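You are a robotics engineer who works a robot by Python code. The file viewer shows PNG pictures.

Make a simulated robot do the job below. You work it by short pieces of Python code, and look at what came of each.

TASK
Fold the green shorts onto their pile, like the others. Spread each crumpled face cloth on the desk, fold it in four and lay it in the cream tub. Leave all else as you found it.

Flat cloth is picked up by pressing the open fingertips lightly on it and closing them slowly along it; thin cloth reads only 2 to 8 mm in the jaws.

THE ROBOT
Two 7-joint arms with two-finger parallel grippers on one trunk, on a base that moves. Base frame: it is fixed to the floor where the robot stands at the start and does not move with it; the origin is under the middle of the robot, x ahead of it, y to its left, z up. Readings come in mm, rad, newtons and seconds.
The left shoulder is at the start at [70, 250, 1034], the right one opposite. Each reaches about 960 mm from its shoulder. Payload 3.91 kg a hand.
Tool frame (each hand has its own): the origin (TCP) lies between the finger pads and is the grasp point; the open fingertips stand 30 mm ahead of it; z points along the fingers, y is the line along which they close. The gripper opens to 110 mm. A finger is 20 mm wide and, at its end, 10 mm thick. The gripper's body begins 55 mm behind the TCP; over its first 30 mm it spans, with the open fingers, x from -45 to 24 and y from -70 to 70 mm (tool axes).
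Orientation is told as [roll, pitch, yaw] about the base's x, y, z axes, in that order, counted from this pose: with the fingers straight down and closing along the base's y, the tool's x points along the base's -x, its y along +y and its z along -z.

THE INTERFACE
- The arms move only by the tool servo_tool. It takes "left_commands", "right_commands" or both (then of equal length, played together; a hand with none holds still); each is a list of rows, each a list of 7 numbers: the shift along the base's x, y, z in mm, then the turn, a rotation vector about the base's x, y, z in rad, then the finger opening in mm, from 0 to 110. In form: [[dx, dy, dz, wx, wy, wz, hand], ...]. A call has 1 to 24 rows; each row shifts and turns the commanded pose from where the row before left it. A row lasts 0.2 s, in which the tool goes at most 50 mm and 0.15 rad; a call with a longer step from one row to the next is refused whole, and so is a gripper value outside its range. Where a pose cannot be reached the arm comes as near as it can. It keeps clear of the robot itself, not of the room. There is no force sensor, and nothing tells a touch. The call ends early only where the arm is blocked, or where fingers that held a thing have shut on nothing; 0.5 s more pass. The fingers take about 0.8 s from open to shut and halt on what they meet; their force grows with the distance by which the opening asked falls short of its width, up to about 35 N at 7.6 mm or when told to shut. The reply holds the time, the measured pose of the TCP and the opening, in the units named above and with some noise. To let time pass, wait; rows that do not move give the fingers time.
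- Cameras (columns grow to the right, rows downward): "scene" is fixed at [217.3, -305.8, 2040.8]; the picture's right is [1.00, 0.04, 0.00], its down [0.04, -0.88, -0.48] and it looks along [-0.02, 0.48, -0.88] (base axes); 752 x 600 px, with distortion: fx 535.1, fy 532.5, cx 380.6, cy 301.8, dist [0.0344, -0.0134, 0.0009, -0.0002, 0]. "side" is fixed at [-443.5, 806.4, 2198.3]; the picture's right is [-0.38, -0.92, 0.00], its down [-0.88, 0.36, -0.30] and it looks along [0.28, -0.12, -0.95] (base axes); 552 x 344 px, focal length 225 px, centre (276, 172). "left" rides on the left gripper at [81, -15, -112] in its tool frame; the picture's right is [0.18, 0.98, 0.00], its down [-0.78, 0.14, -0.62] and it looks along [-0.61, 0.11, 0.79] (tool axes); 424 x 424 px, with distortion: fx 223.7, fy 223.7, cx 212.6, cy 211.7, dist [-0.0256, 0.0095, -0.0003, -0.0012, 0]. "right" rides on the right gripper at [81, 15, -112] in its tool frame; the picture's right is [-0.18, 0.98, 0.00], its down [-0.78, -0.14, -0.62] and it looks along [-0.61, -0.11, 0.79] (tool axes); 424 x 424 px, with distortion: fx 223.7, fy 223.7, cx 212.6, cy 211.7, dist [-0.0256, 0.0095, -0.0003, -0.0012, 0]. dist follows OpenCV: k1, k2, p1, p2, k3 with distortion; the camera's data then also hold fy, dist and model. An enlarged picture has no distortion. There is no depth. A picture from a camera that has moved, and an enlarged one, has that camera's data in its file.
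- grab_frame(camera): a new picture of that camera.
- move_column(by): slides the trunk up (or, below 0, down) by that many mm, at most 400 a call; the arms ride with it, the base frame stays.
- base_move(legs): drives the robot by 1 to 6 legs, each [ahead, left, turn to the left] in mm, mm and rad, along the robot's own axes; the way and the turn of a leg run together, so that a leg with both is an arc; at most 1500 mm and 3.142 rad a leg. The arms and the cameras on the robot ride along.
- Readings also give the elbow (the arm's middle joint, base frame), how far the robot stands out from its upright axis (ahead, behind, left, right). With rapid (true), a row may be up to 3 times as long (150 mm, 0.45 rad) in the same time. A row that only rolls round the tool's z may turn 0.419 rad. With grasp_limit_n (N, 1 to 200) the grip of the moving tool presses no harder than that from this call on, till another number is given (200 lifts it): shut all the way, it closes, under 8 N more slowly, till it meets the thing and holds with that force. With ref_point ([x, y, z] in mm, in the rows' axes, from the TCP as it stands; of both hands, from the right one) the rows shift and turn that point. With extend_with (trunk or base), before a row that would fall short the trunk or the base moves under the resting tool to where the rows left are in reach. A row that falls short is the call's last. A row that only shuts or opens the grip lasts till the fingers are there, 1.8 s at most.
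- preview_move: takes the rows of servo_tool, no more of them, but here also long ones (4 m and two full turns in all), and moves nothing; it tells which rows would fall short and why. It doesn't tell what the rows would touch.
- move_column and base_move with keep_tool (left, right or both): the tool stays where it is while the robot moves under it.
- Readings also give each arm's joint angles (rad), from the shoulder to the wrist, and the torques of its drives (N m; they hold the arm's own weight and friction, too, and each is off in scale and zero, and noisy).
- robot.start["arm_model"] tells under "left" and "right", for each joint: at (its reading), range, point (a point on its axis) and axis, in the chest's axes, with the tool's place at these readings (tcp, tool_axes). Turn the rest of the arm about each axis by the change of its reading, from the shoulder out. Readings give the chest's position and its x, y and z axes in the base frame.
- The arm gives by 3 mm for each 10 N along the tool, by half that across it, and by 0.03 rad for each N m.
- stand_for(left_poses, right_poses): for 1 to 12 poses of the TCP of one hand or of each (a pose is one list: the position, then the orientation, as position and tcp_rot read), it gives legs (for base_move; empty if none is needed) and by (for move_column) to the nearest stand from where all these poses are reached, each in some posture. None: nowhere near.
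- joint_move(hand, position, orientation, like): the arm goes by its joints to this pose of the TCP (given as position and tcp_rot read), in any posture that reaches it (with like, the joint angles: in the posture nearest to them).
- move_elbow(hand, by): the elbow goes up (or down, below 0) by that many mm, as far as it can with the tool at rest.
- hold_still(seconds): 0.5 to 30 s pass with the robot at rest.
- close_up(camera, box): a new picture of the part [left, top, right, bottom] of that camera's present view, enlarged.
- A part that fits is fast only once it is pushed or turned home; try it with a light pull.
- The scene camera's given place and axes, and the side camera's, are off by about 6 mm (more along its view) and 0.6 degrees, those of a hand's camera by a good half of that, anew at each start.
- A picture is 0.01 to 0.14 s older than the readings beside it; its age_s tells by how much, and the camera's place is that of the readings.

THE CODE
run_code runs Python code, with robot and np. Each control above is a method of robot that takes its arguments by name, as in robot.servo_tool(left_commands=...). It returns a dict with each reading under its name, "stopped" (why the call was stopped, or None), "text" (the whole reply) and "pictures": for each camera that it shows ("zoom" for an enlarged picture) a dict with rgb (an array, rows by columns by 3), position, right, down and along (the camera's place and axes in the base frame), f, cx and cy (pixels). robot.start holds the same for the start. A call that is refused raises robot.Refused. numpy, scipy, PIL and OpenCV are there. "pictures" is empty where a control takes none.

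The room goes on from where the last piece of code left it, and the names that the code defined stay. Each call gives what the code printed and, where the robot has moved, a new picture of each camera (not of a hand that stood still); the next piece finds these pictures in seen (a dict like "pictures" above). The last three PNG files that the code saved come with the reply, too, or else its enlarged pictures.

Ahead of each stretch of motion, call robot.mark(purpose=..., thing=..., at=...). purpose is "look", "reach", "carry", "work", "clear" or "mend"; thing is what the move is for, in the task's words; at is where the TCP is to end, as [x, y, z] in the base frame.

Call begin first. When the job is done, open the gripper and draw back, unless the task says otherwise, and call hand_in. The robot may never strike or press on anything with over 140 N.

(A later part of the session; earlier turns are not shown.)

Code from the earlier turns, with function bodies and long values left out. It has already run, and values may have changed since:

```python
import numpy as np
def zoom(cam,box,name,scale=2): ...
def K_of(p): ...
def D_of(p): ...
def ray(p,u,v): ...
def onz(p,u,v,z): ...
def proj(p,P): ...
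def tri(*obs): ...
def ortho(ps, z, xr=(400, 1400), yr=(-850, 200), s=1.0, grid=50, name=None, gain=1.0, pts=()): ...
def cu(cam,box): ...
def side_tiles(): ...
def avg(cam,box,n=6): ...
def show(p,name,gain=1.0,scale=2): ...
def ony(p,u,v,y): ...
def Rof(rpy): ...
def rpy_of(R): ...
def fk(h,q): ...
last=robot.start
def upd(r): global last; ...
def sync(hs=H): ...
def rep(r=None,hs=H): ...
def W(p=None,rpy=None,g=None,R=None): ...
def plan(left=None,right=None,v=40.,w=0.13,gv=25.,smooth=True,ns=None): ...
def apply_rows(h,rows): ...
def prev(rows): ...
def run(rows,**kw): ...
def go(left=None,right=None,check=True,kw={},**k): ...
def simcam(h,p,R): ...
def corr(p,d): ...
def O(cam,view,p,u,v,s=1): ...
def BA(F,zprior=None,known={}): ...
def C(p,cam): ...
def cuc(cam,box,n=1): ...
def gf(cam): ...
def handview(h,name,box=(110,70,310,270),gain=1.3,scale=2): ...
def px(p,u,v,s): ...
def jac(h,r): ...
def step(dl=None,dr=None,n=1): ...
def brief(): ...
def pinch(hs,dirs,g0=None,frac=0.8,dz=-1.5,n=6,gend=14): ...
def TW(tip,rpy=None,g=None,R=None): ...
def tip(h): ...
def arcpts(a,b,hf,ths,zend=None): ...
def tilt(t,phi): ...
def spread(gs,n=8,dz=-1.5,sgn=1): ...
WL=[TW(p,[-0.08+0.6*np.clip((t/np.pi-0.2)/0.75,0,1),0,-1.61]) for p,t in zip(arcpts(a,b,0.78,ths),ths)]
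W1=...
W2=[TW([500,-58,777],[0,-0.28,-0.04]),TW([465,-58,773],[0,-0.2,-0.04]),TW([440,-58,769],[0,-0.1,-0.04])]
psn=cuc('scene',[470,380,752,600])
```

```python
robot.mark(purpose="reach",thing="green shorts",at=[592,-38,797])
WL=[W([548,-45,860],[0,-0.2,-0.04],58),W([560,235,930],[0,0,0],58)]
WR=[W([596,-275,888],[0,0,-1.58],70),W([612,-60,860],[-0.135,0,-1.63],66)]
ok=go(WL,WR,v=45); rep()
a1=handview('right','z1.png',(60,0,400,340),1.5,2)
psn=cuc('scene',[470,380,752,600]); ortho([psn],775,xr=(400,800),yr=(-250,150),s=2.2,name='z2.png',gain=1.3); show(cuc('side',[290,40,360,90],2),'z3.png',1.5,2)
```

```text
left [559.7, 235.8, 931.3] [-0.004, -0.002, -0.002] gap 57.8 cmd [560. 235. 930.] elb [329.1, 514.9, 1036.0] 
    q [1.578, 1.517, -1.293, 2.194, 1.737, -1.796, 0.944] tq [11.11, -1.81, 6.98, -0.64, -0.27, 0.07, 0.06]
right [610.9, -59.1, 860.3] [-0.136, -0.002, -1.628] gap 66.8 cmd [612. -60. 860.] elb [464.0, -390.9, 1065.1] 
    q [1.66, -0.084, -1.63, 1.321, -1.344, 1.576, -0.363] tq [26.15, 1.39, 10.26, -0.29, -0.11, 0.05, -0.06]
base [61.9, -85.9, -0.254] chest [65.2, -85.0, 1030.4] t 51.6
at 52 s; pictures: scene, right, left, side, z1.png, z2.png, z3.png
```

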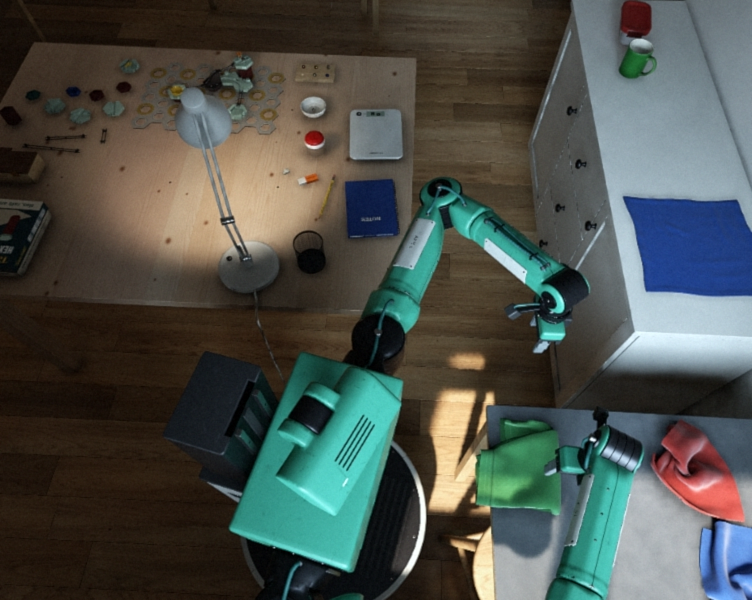

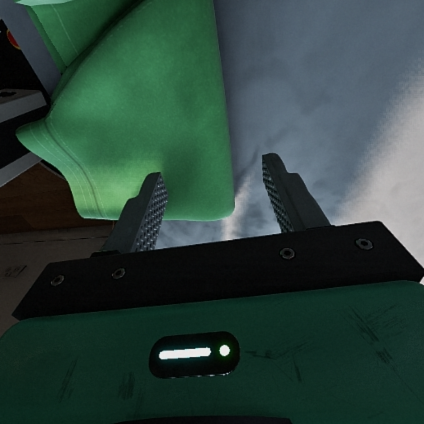

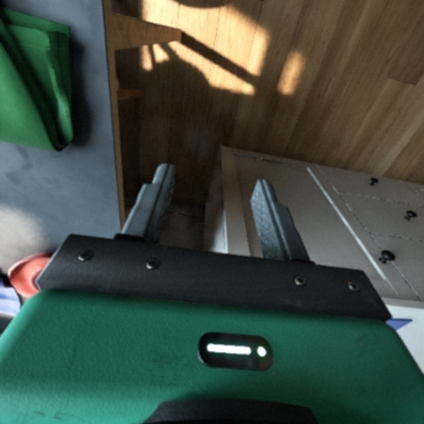

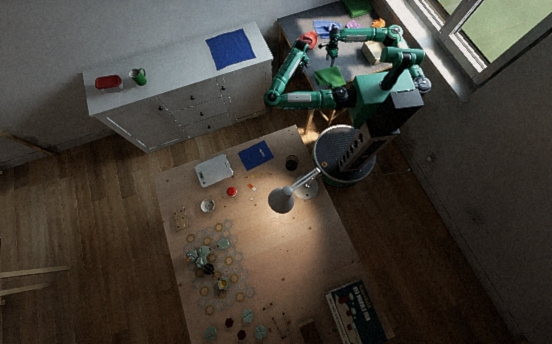

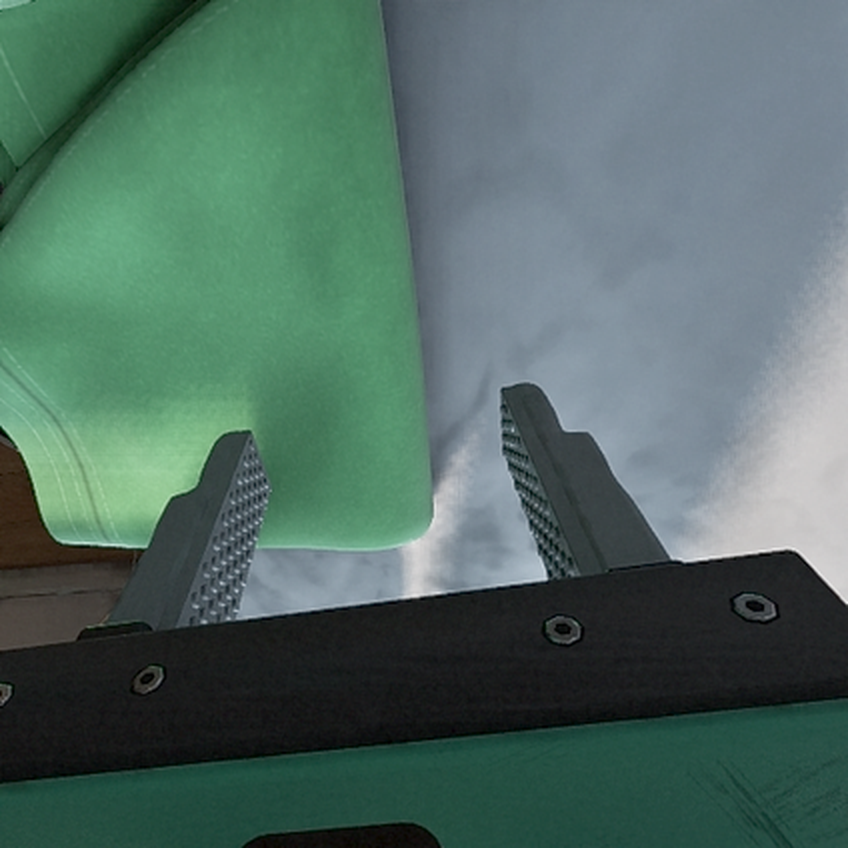

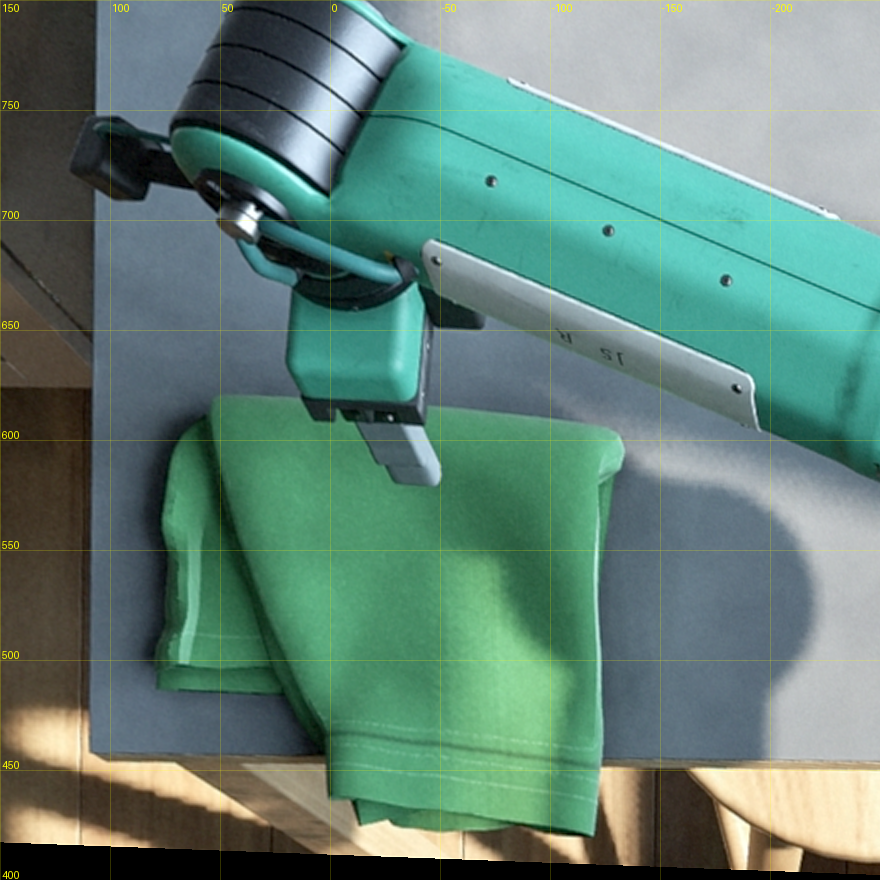

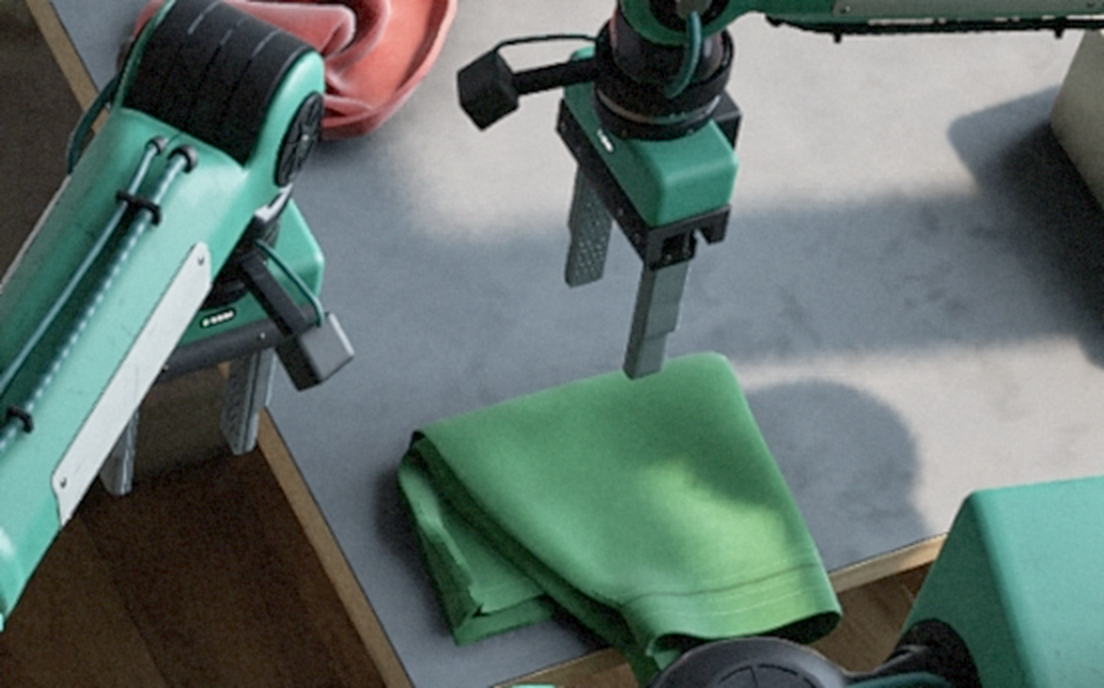

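```python
def edge_pose(pin,yaw,g,th,sgn=1):
    # pin: inner fingertip's inner edge; outer finger lies on the side sgn*tool y and is lower by tilt th
    R=Rof([-sgn*th,0,yaw]); c=np.array(pin,float)+sgn*R[:,1]*g/2
    return TW(c,R=R,g=g)
yaw=-1.64
ok=go(right=[edge_pose([556,-38,797],yaw,64,0.134),edge_pose([554,-37,770.5],yaw,64,0.134)],v=[30,12]); brief()
a1=handview('right','z1.png',(110,70,310,270),1.5,2); show(cuc('side',[305,45,355,80],2),'z3.png',1.5,2)
```

```text
left [559.3, 235.3, 931.4] dz 1.4 gap 57.8 tq [10.95, -0.87, 6.94, -0.95] | right [588.7, -39.1, 798.7] dz 2.7 gap 63.6 tq [21.93, 0.56, 8.03, 0.33]
at 53 s; pictures: scene, right, side, z1.png, z3.png
```

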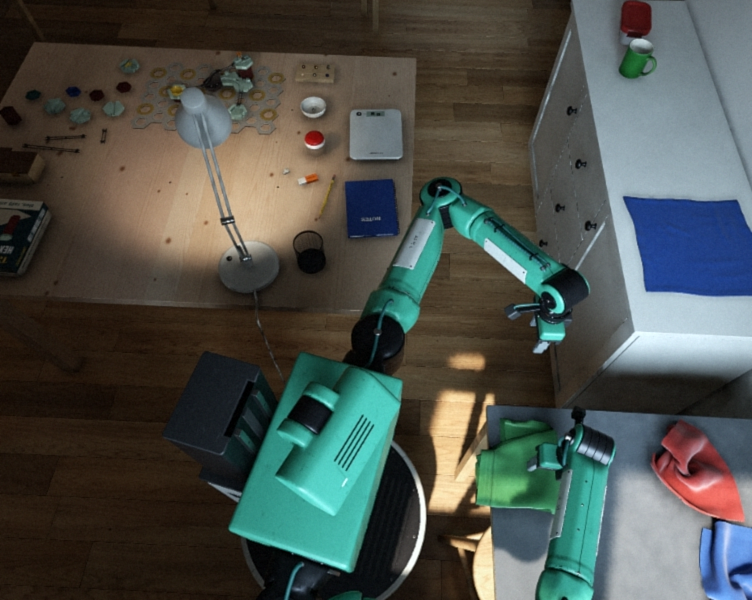

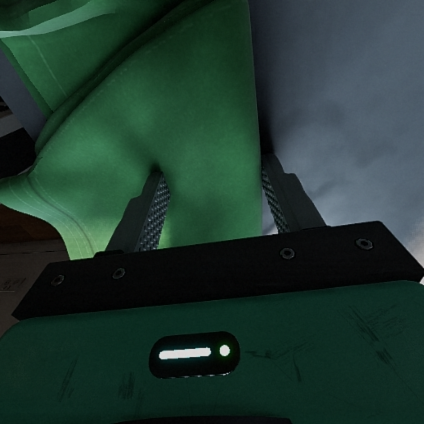

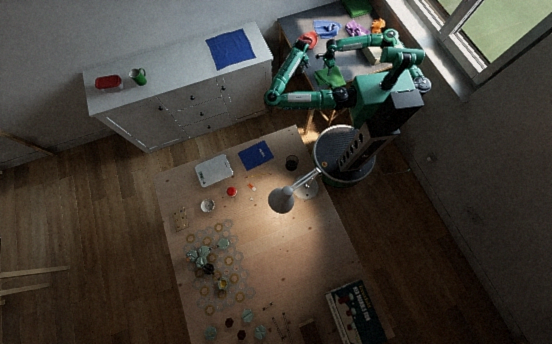

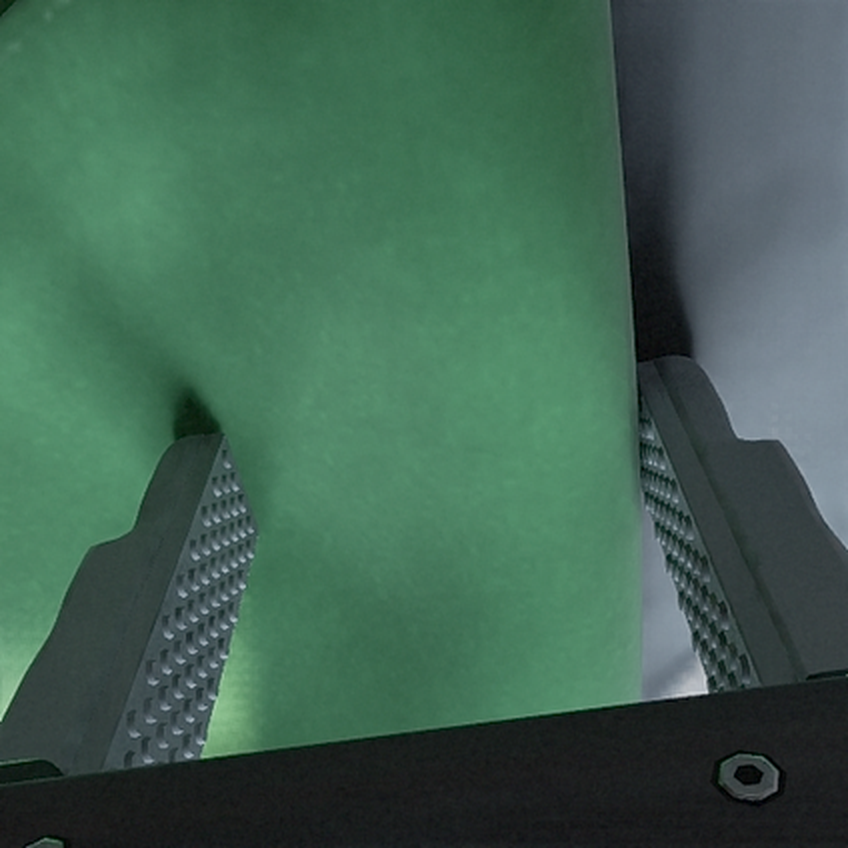

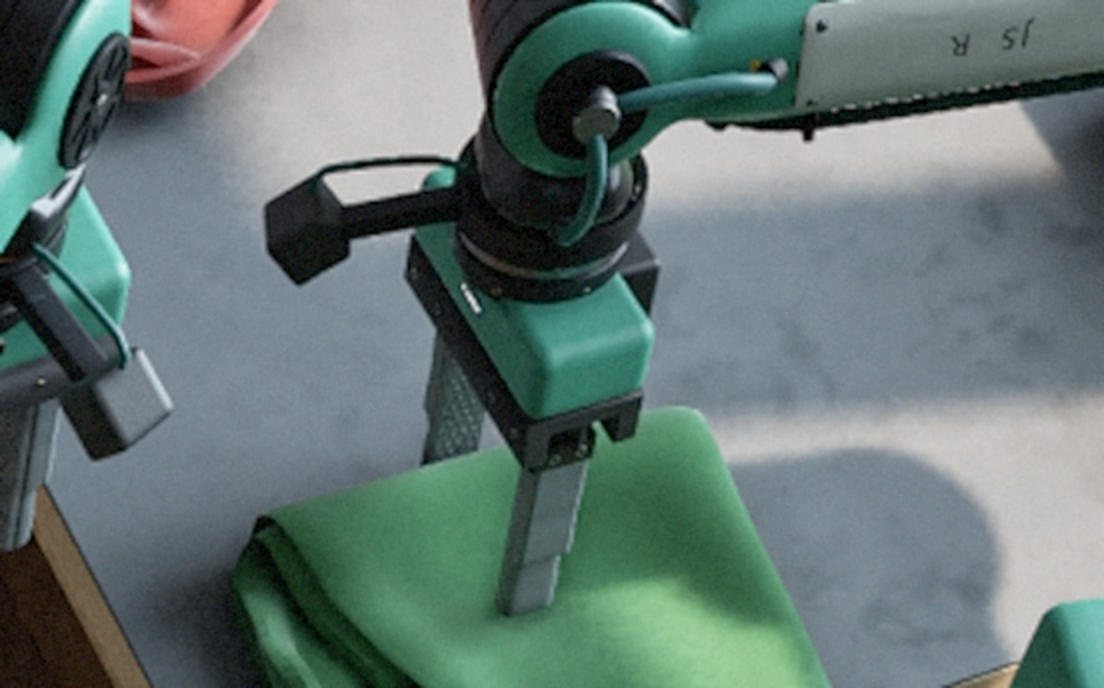

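```python
Wc=[edge_pose([554+0.1*(64-g),-37,771.2],yaw,g,np.arcsin(9.5/(g+7))) for g in (58,52,46,40,34,28,23,19)]
ok=go(right=Wc,smooth=False); 
run({'right':np.array([[0,0,0,0,0,0,0.]])}); brief()
a1=handview('right','z1.png',(110,70,310,270),1.5,2); show(cuc('side',[295,40,365,90],2),'z3.png',1.5,2)
```

```text
left [559.7, 235.4, 931.1] dz 1.1 gap 57.8 tq [11.24, -1.1, 6.86, -0.53] | right [577.7, -37.5, 798.8] dz 3.1 gap 13.0 tq [21.39, -0.08, 6.87, 1.27]
at 56 s; pictures: scene, right, side, z1.png, z3.png
```

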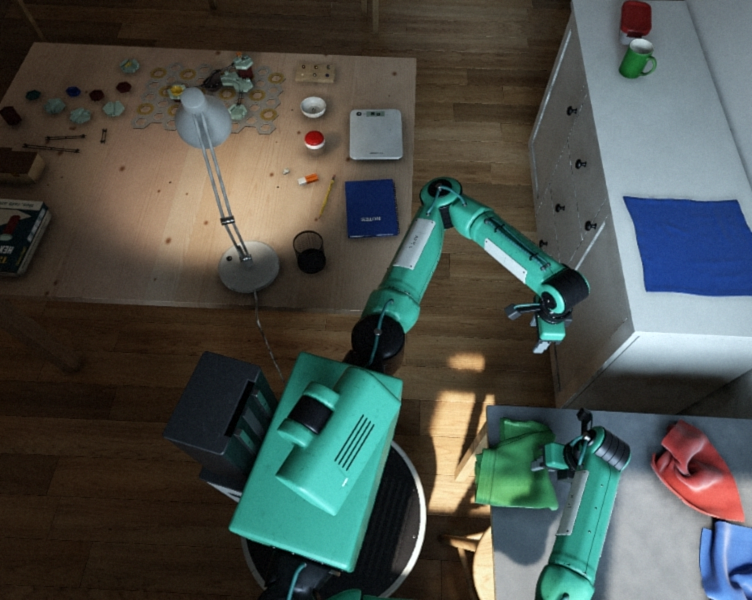

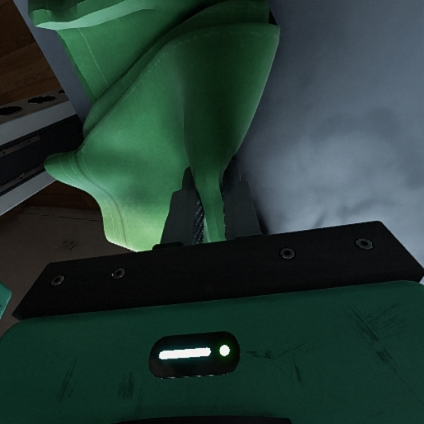

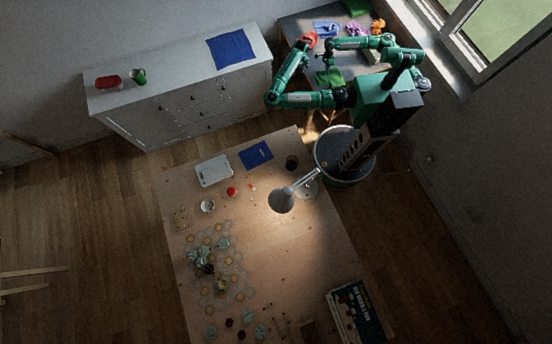

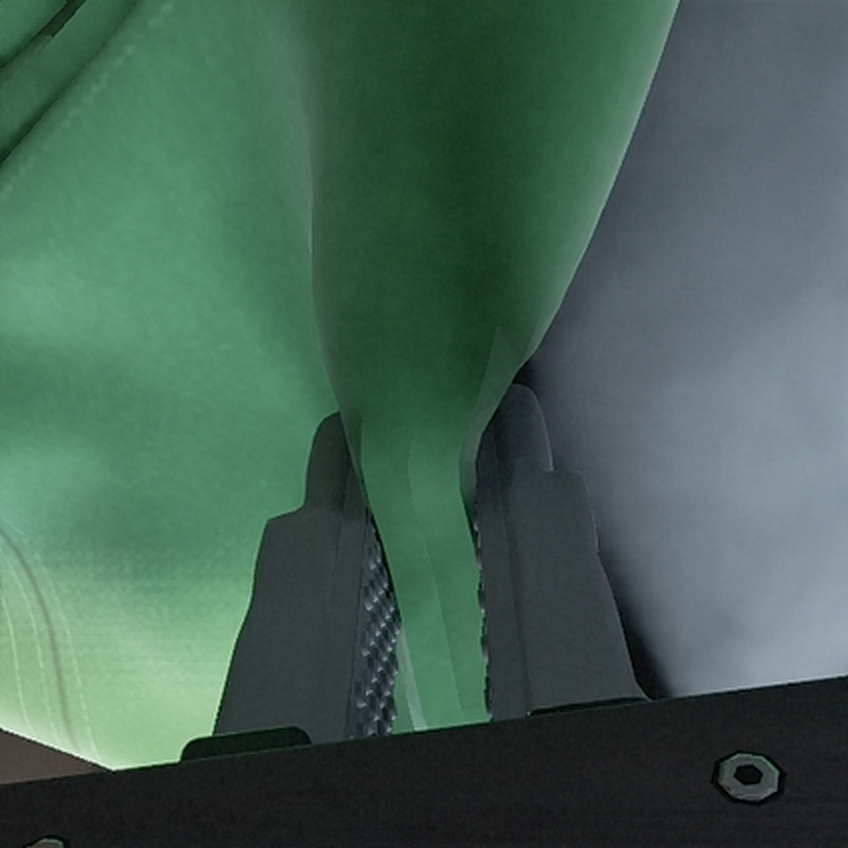

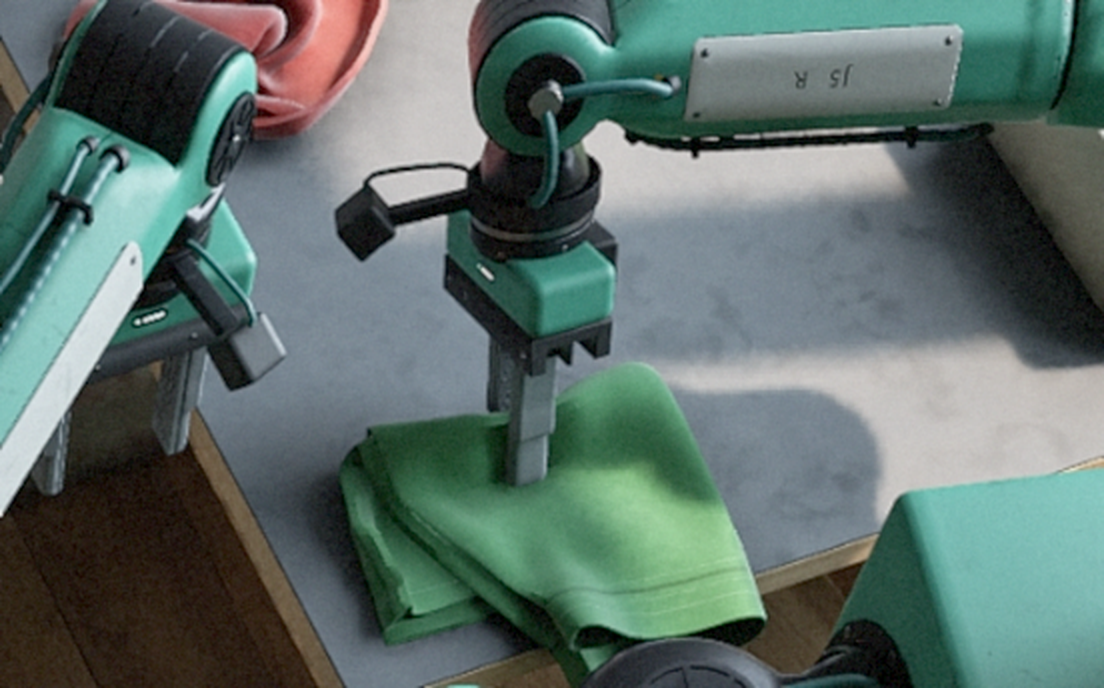

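```python
robot.mark(purpose="carry",thing="green shorts",at=[1070,-585,820])
ok=go(right=[TW([560,-38,815],[-0.3,0,-1.64]),TW([575,-45,930],[0,0,-1.7]),TW([700,-230,995],[0,0,-2.7])],v=[25,35,35],w=0.12); rep(hs=['right'])
a1=handview('right','z1.png',(40,0,400,360),1.5,2); show(cuc('side',[300,10,400,80],2),'z2.png',1.5,2); show(cuc('scene',[520,420,752,600]),'z3.png',1.3,1.3)
```

```text
right [699.2, -228.9, 1025.6] [0.0, 0.002, -2.704] gap 10.0 cmd [ 700. -230. 1025.] elb [421.9, -475.8, 1163.0] 
    q [1.913, 0.147, -1.621, 1.171, -1.26, 1.696, 0.349] tq [28.3, 2.26, 9.61, -2.39, -0.27, 0.01, -0.03]
base [62.0, -86.0, -0.254] chest [65.2, -85.2, 1030.2] t 59.6
at 62 s; pictures: scene, right, side, z1.png, z2.png, z3.png
```

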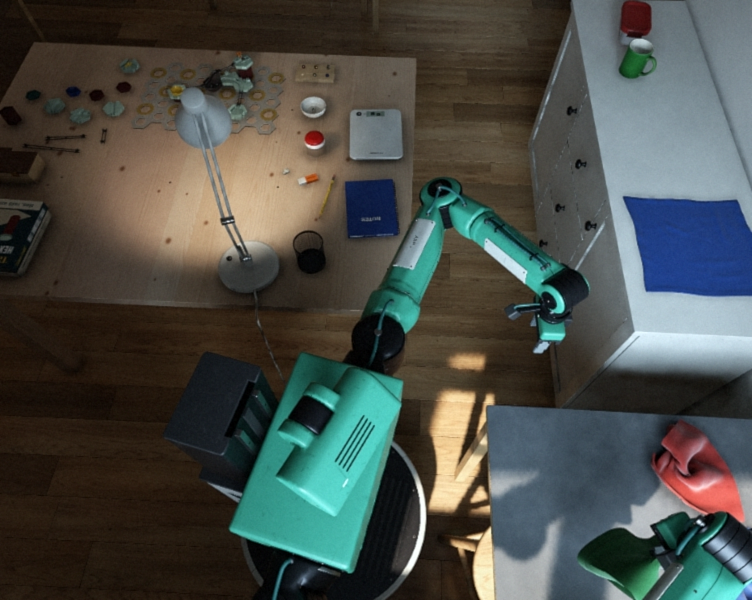

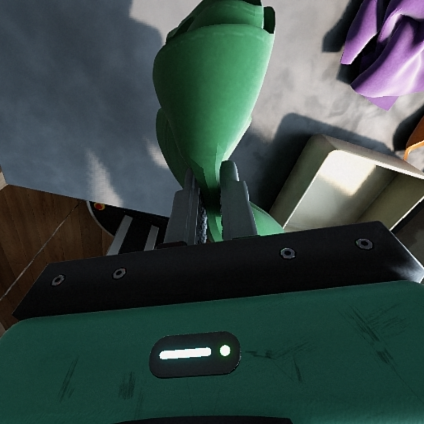

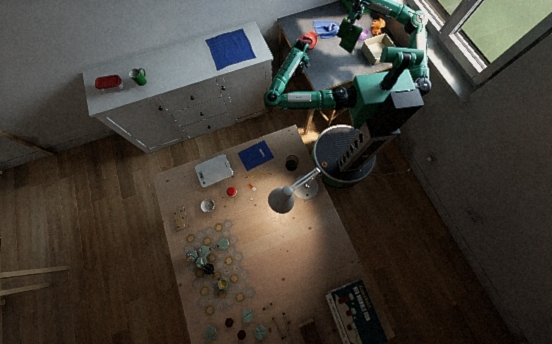

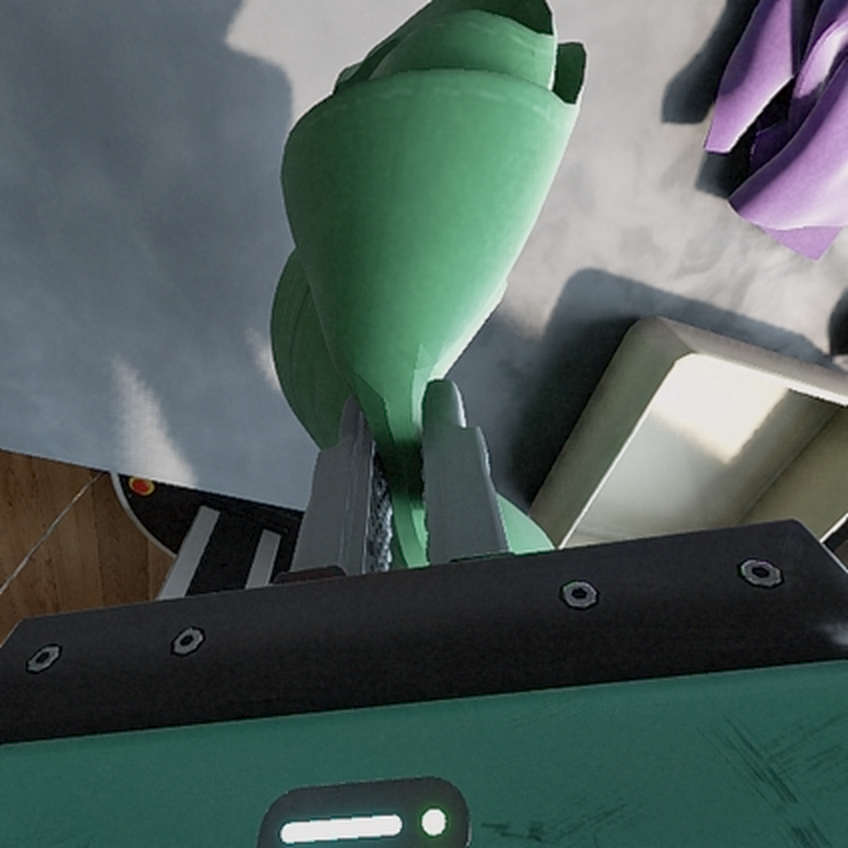

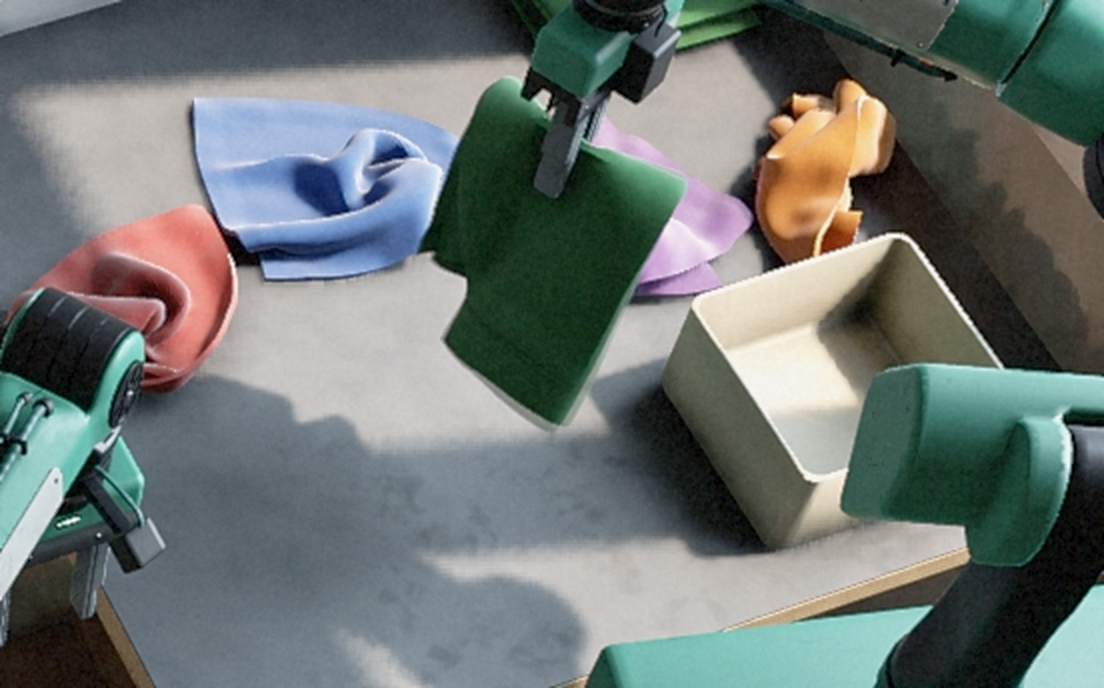

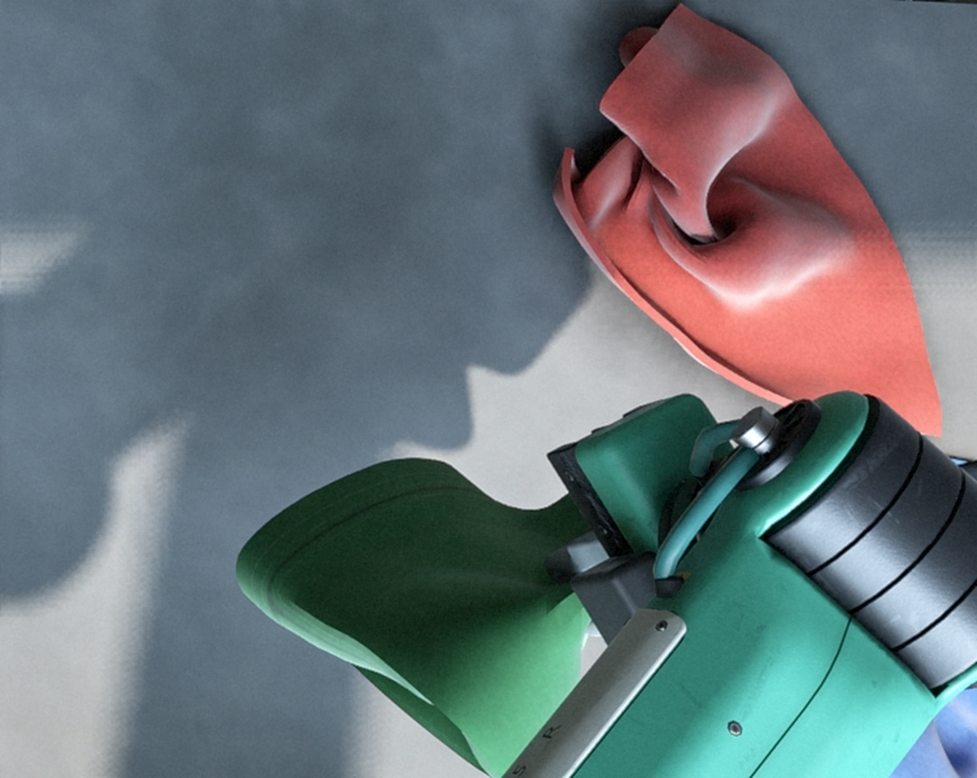

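```python
def leg_to(x,y,hd):
    x0,y0,h0=last['robot x, y, heading']; th=hd-h0
    V=np.eye(2) if abs(th)<1e-4 else np.array([[np.sin(th),-(1-np.cos(th))],[1-np.cos(th),np.sin(th)]])/th
    Rz=np.array([[np.cos(h0),-np.sin(h0)],[np.sin(h0),np.cos(h0)]])
    a=np.linalg.solve(Rz@V,[x-x0,y-y0]); return [float(a[0]),float(a[1]),float(th)]
print(leg_to(138,-340,0.82))
r=robot.base_move(legs=[leg_to(138,-340,0.82)],keep_tool="right"); upd(r); sync(); rep()
```

```text
[2.152504815411086, -278.3025564353463, 1.0739999999999998]
left [95.4, 253.8, 931.3] [-0.002, -0.002, 1.068] gap 57.8 cmd [ 95.4 253.8 931.3] elb [-261.0, 185.9, 1037.0] 
    q [1.58, 1.517, -1.3, 2.19, 1.735, -1.792, 0.939] tq [11.35, -1.23, 6.65, -0.52, -0.22, 0.06, -0.08]
right [698.3, -228.5, 1025.2] [0.003, -0.001, -2.7] gap 10.0 cmd [ 698.3 -228.5 1025.2] elb [734.8, -586.9, 1125.9] 
    q [2.136, 1.152, -1.716, 2.035, -1.197, 1.803, 1.288] tq [15.49, -8.26, 9.66, -2.72, -0.21, 0.13, 0.08]
base [138.2, -335.6, 0.817] chest [139.4, -335.3, 1030.6] t 72.3
at 73 s; pictures: scene, left, side
```

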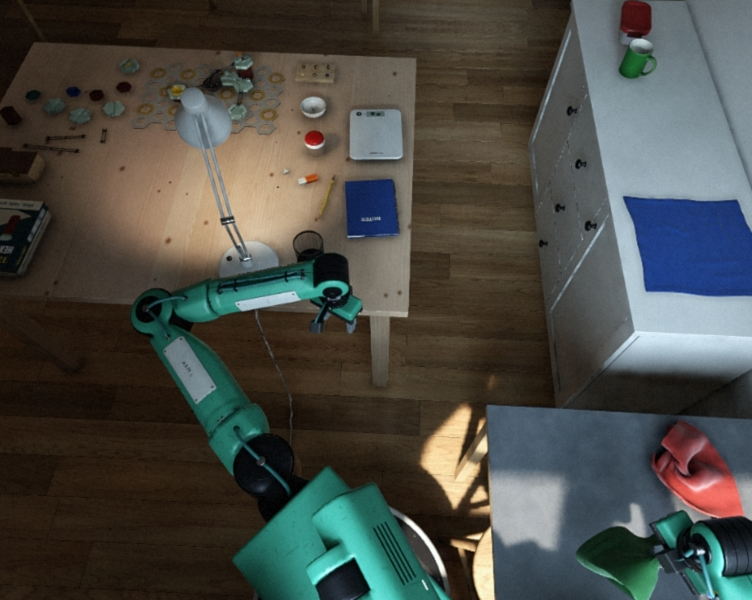

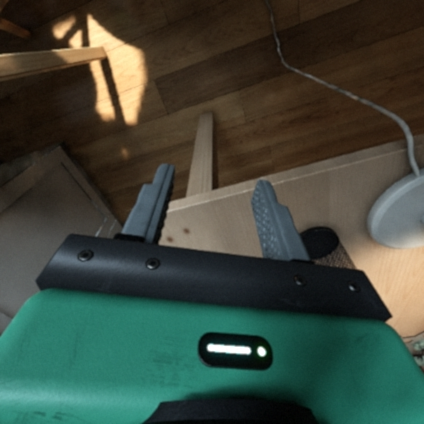

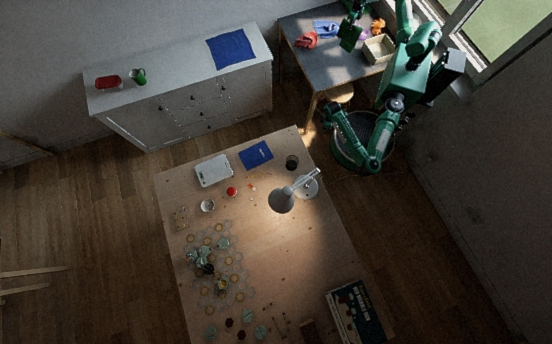

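```python
YW=-1.64-np.pi+0.01
ok=go(right=[TW([900,-410,995],[-0.1,0,-3.8]),TW([1120,-573,975],[-0.25,0,YW])],v=40,w=0.13); rep(hs=['right'])
pr5=gf('right'); show(pr5,'z1.png',1.7,2.4); show(cuc('side',[320,0,410,56],2),'z2.png',1.7,2)
```

```text
right [1112.3, -571.7, 1003.9] [-0.251, -0.002, 1.509] gap 9.2 cmd [1112.6 -572.6 1004.1] elb [716.8, -648.0, 1082.1] 
    q [2.08, 1.34, -1.756, 0.826, -1.782, 1.635, 1.892] tq [13.18, -15.37, 8.27, 1.76, -0.28, -0.26, 0.0]
base [138.1, -335.6, 0.817] chest [139.9, -336.0, 1030.9] t 79.4
at 81 s; pictures: scene, right, side, z1.png, z2.png
```

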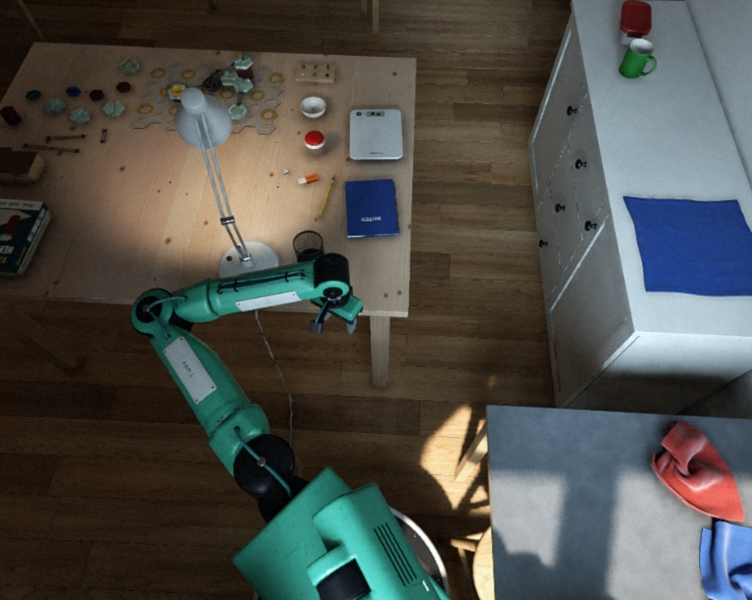

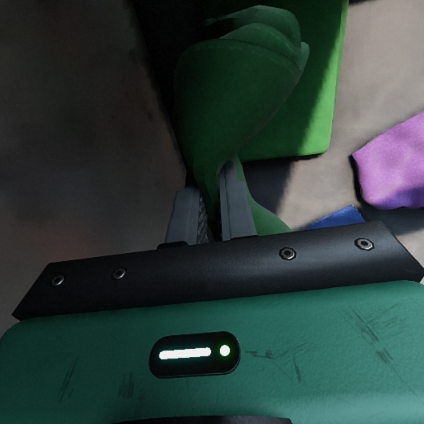

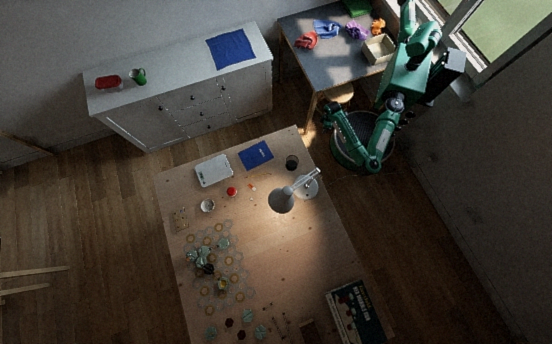

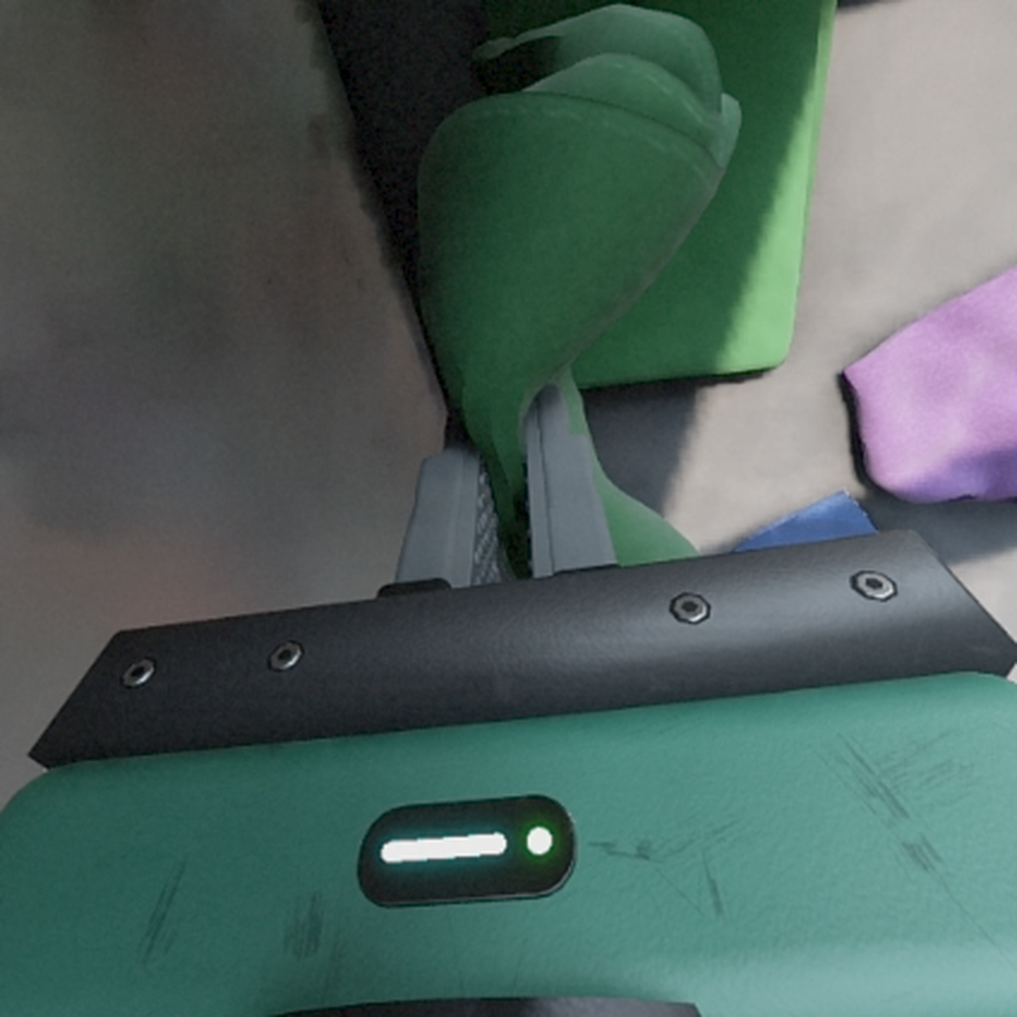

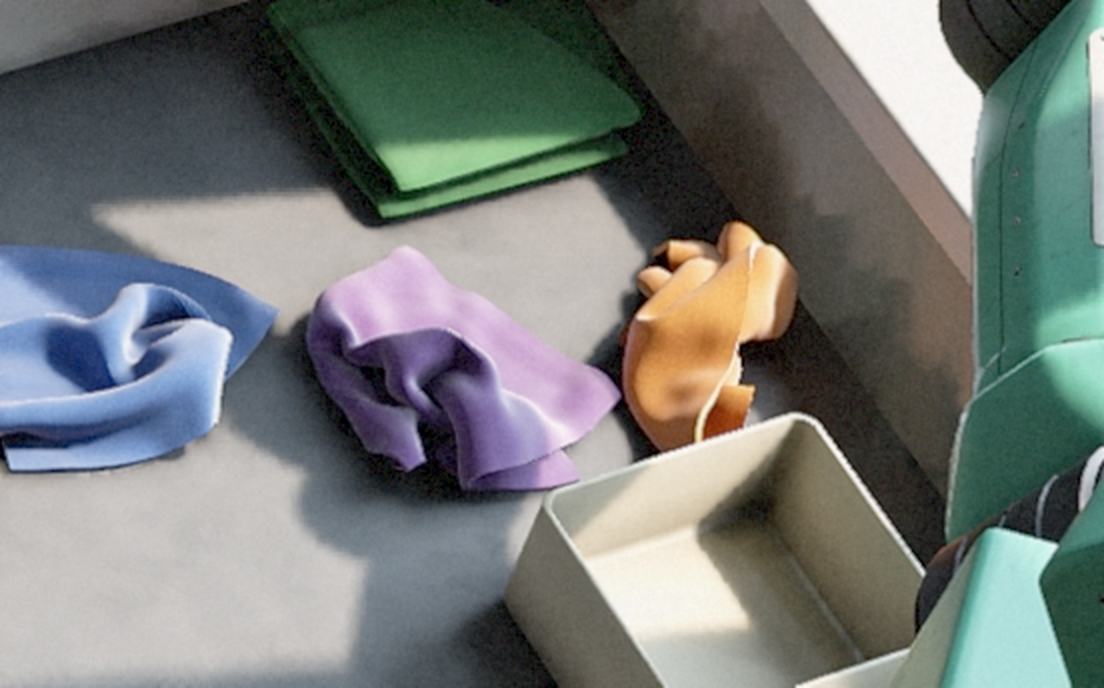

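```python
print(onz(pr5,*px(pr5,785,365,2.4),782),onz(pr5,*px(pr5,835,5,2.4),782))
ok=go(right=[TW([1155,-573,930],[-0.62,0,YW]),TW([1138,-573,882],[-0.75,0,YW])],v=20,w=0.1); rep(hs=['right'])
pr6=gf('right'); show(pr6,'z1.png',1.9,2.4); show(cuc('side',[330,0,390,36],2),'z2.png',1.9,2)
```

```text
[1015.96444886 -489.96471271  782.        ] [1005.83460438 -649.59326541  782.        ]
right [1116.9, -572.4, 904.3] [-0.747, -0.003, 1.512] gap 9.2 cmd [1117.6 -571.8  904. ] elb [656.0, -735.0, 1024.0] 
    q [1.887, 1.641, -1.819, 1.346, -2.061, 1.019, 2.276] tq [9.26, -8.87, 11.2, 1.05, -0.63, -0.66, -0.08]
base [138.1, -335.6, 0.817] chest [139.5, -336.3, 1030.9] t 85.9
at 86 s; pictures: scene, right, side, z1.png, z2.png
```

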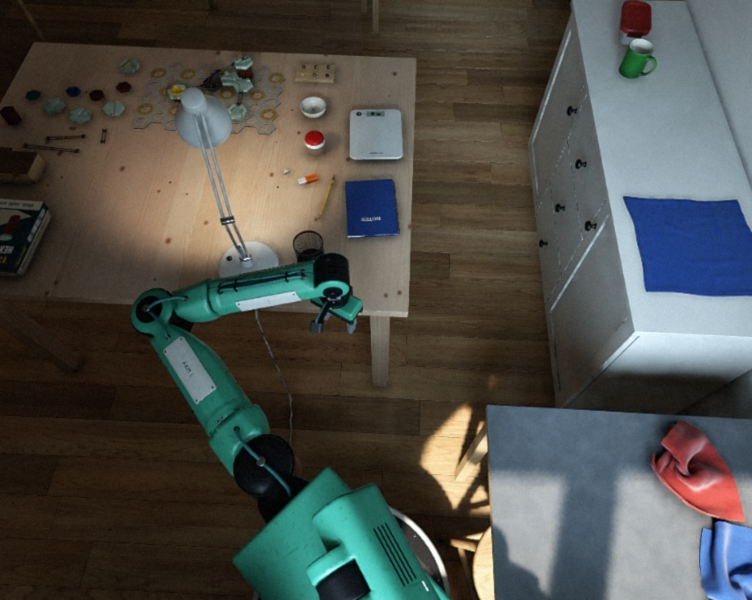

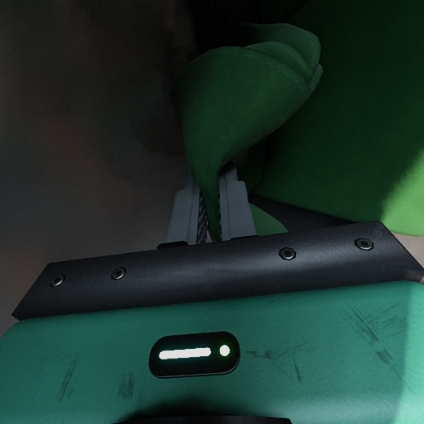

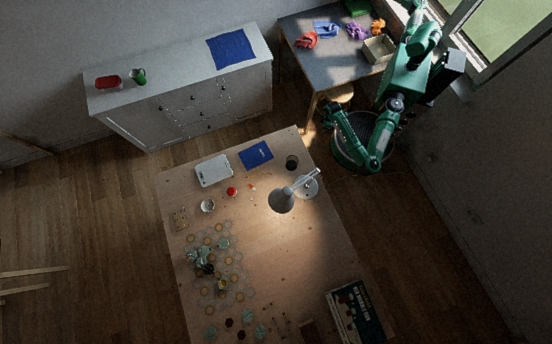

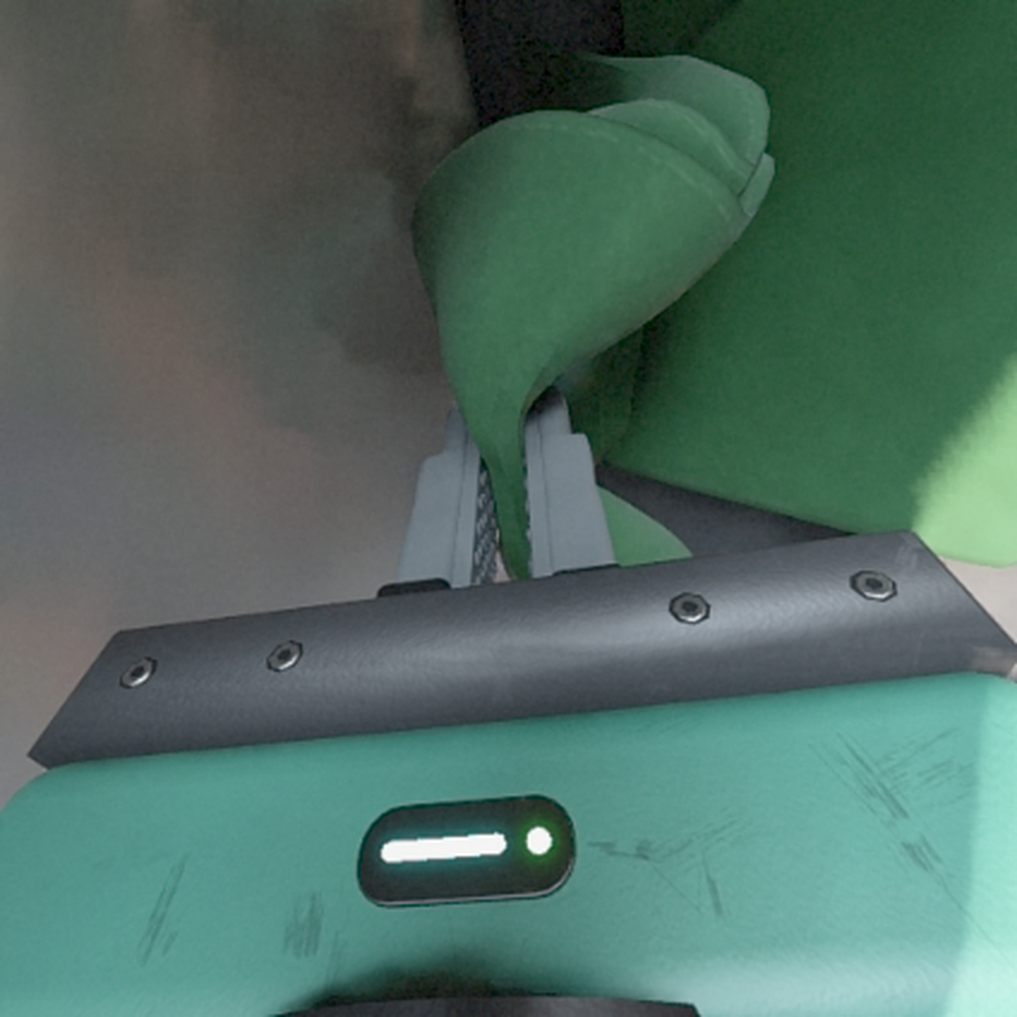

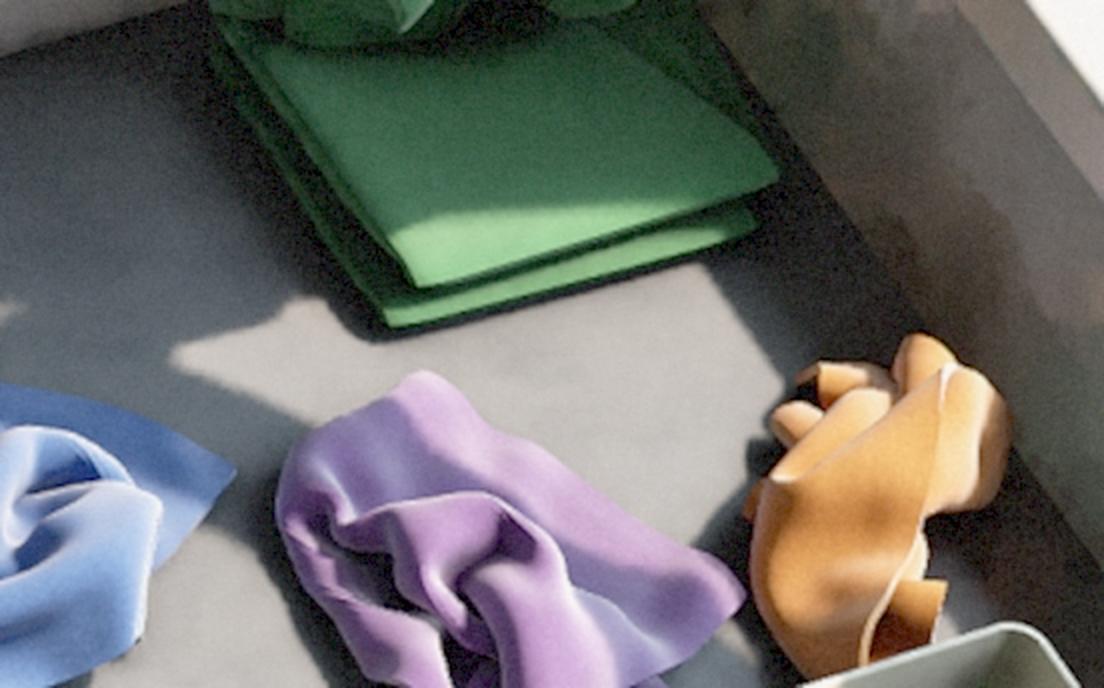

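```python
r=robot.move_elbow(hand="right",by=80); upd(r); rep(hs=['right'])
ok=go(right=[TW([1104,-573,838],[-0.8,0,YW]),TW([1071,-573,802],[-0.8,0,YW])],v=16,w=0.1); rep(hs=['right'])
pr6=gf('right'); show(pr6,'z1.png',1.9,2.4); show(cuc('side',[330,0,390,36],2),'z2.png',1.9,2)
```

```text
right [1115.7, -578.6, 898.0] [-0.74, -0.009, 1.504] gap 9.2 cmd [1117.6 -571.8  904. ] elb [654.0, -736.9, 1031.9] 
    q [1.63, 1.646, -1.606, 1.34, -2.033, 0.984, 2.29] tq [8.32, -1.4, 11.23, 0.62, -0.7, -0.58, 0.03]
base [138.1, -335.6, 0.817] chest [139.5, -336.3, 1032.9] t 89.1
right [1048.1, -577.8, 824.7] [-0.822, -0.009, 1.497] gap 9.4 cmd [1049.5 -571.7  822.9] elb [611.1, -775.0, 1034.9] 
    q [1.508, 1.787, -1.73, 1.628, -2.297, 0.817, 2.672] tq [-1.86, 0.45, 2.57, 3.5, 1.54, 1.12, -0.14]
base [138.2, -335.6, 0.817] chest [138.0, -336.1, 1033.3] t 91.3
at 91 s; pictures: scene, right, side, z1.png, z2.png
```

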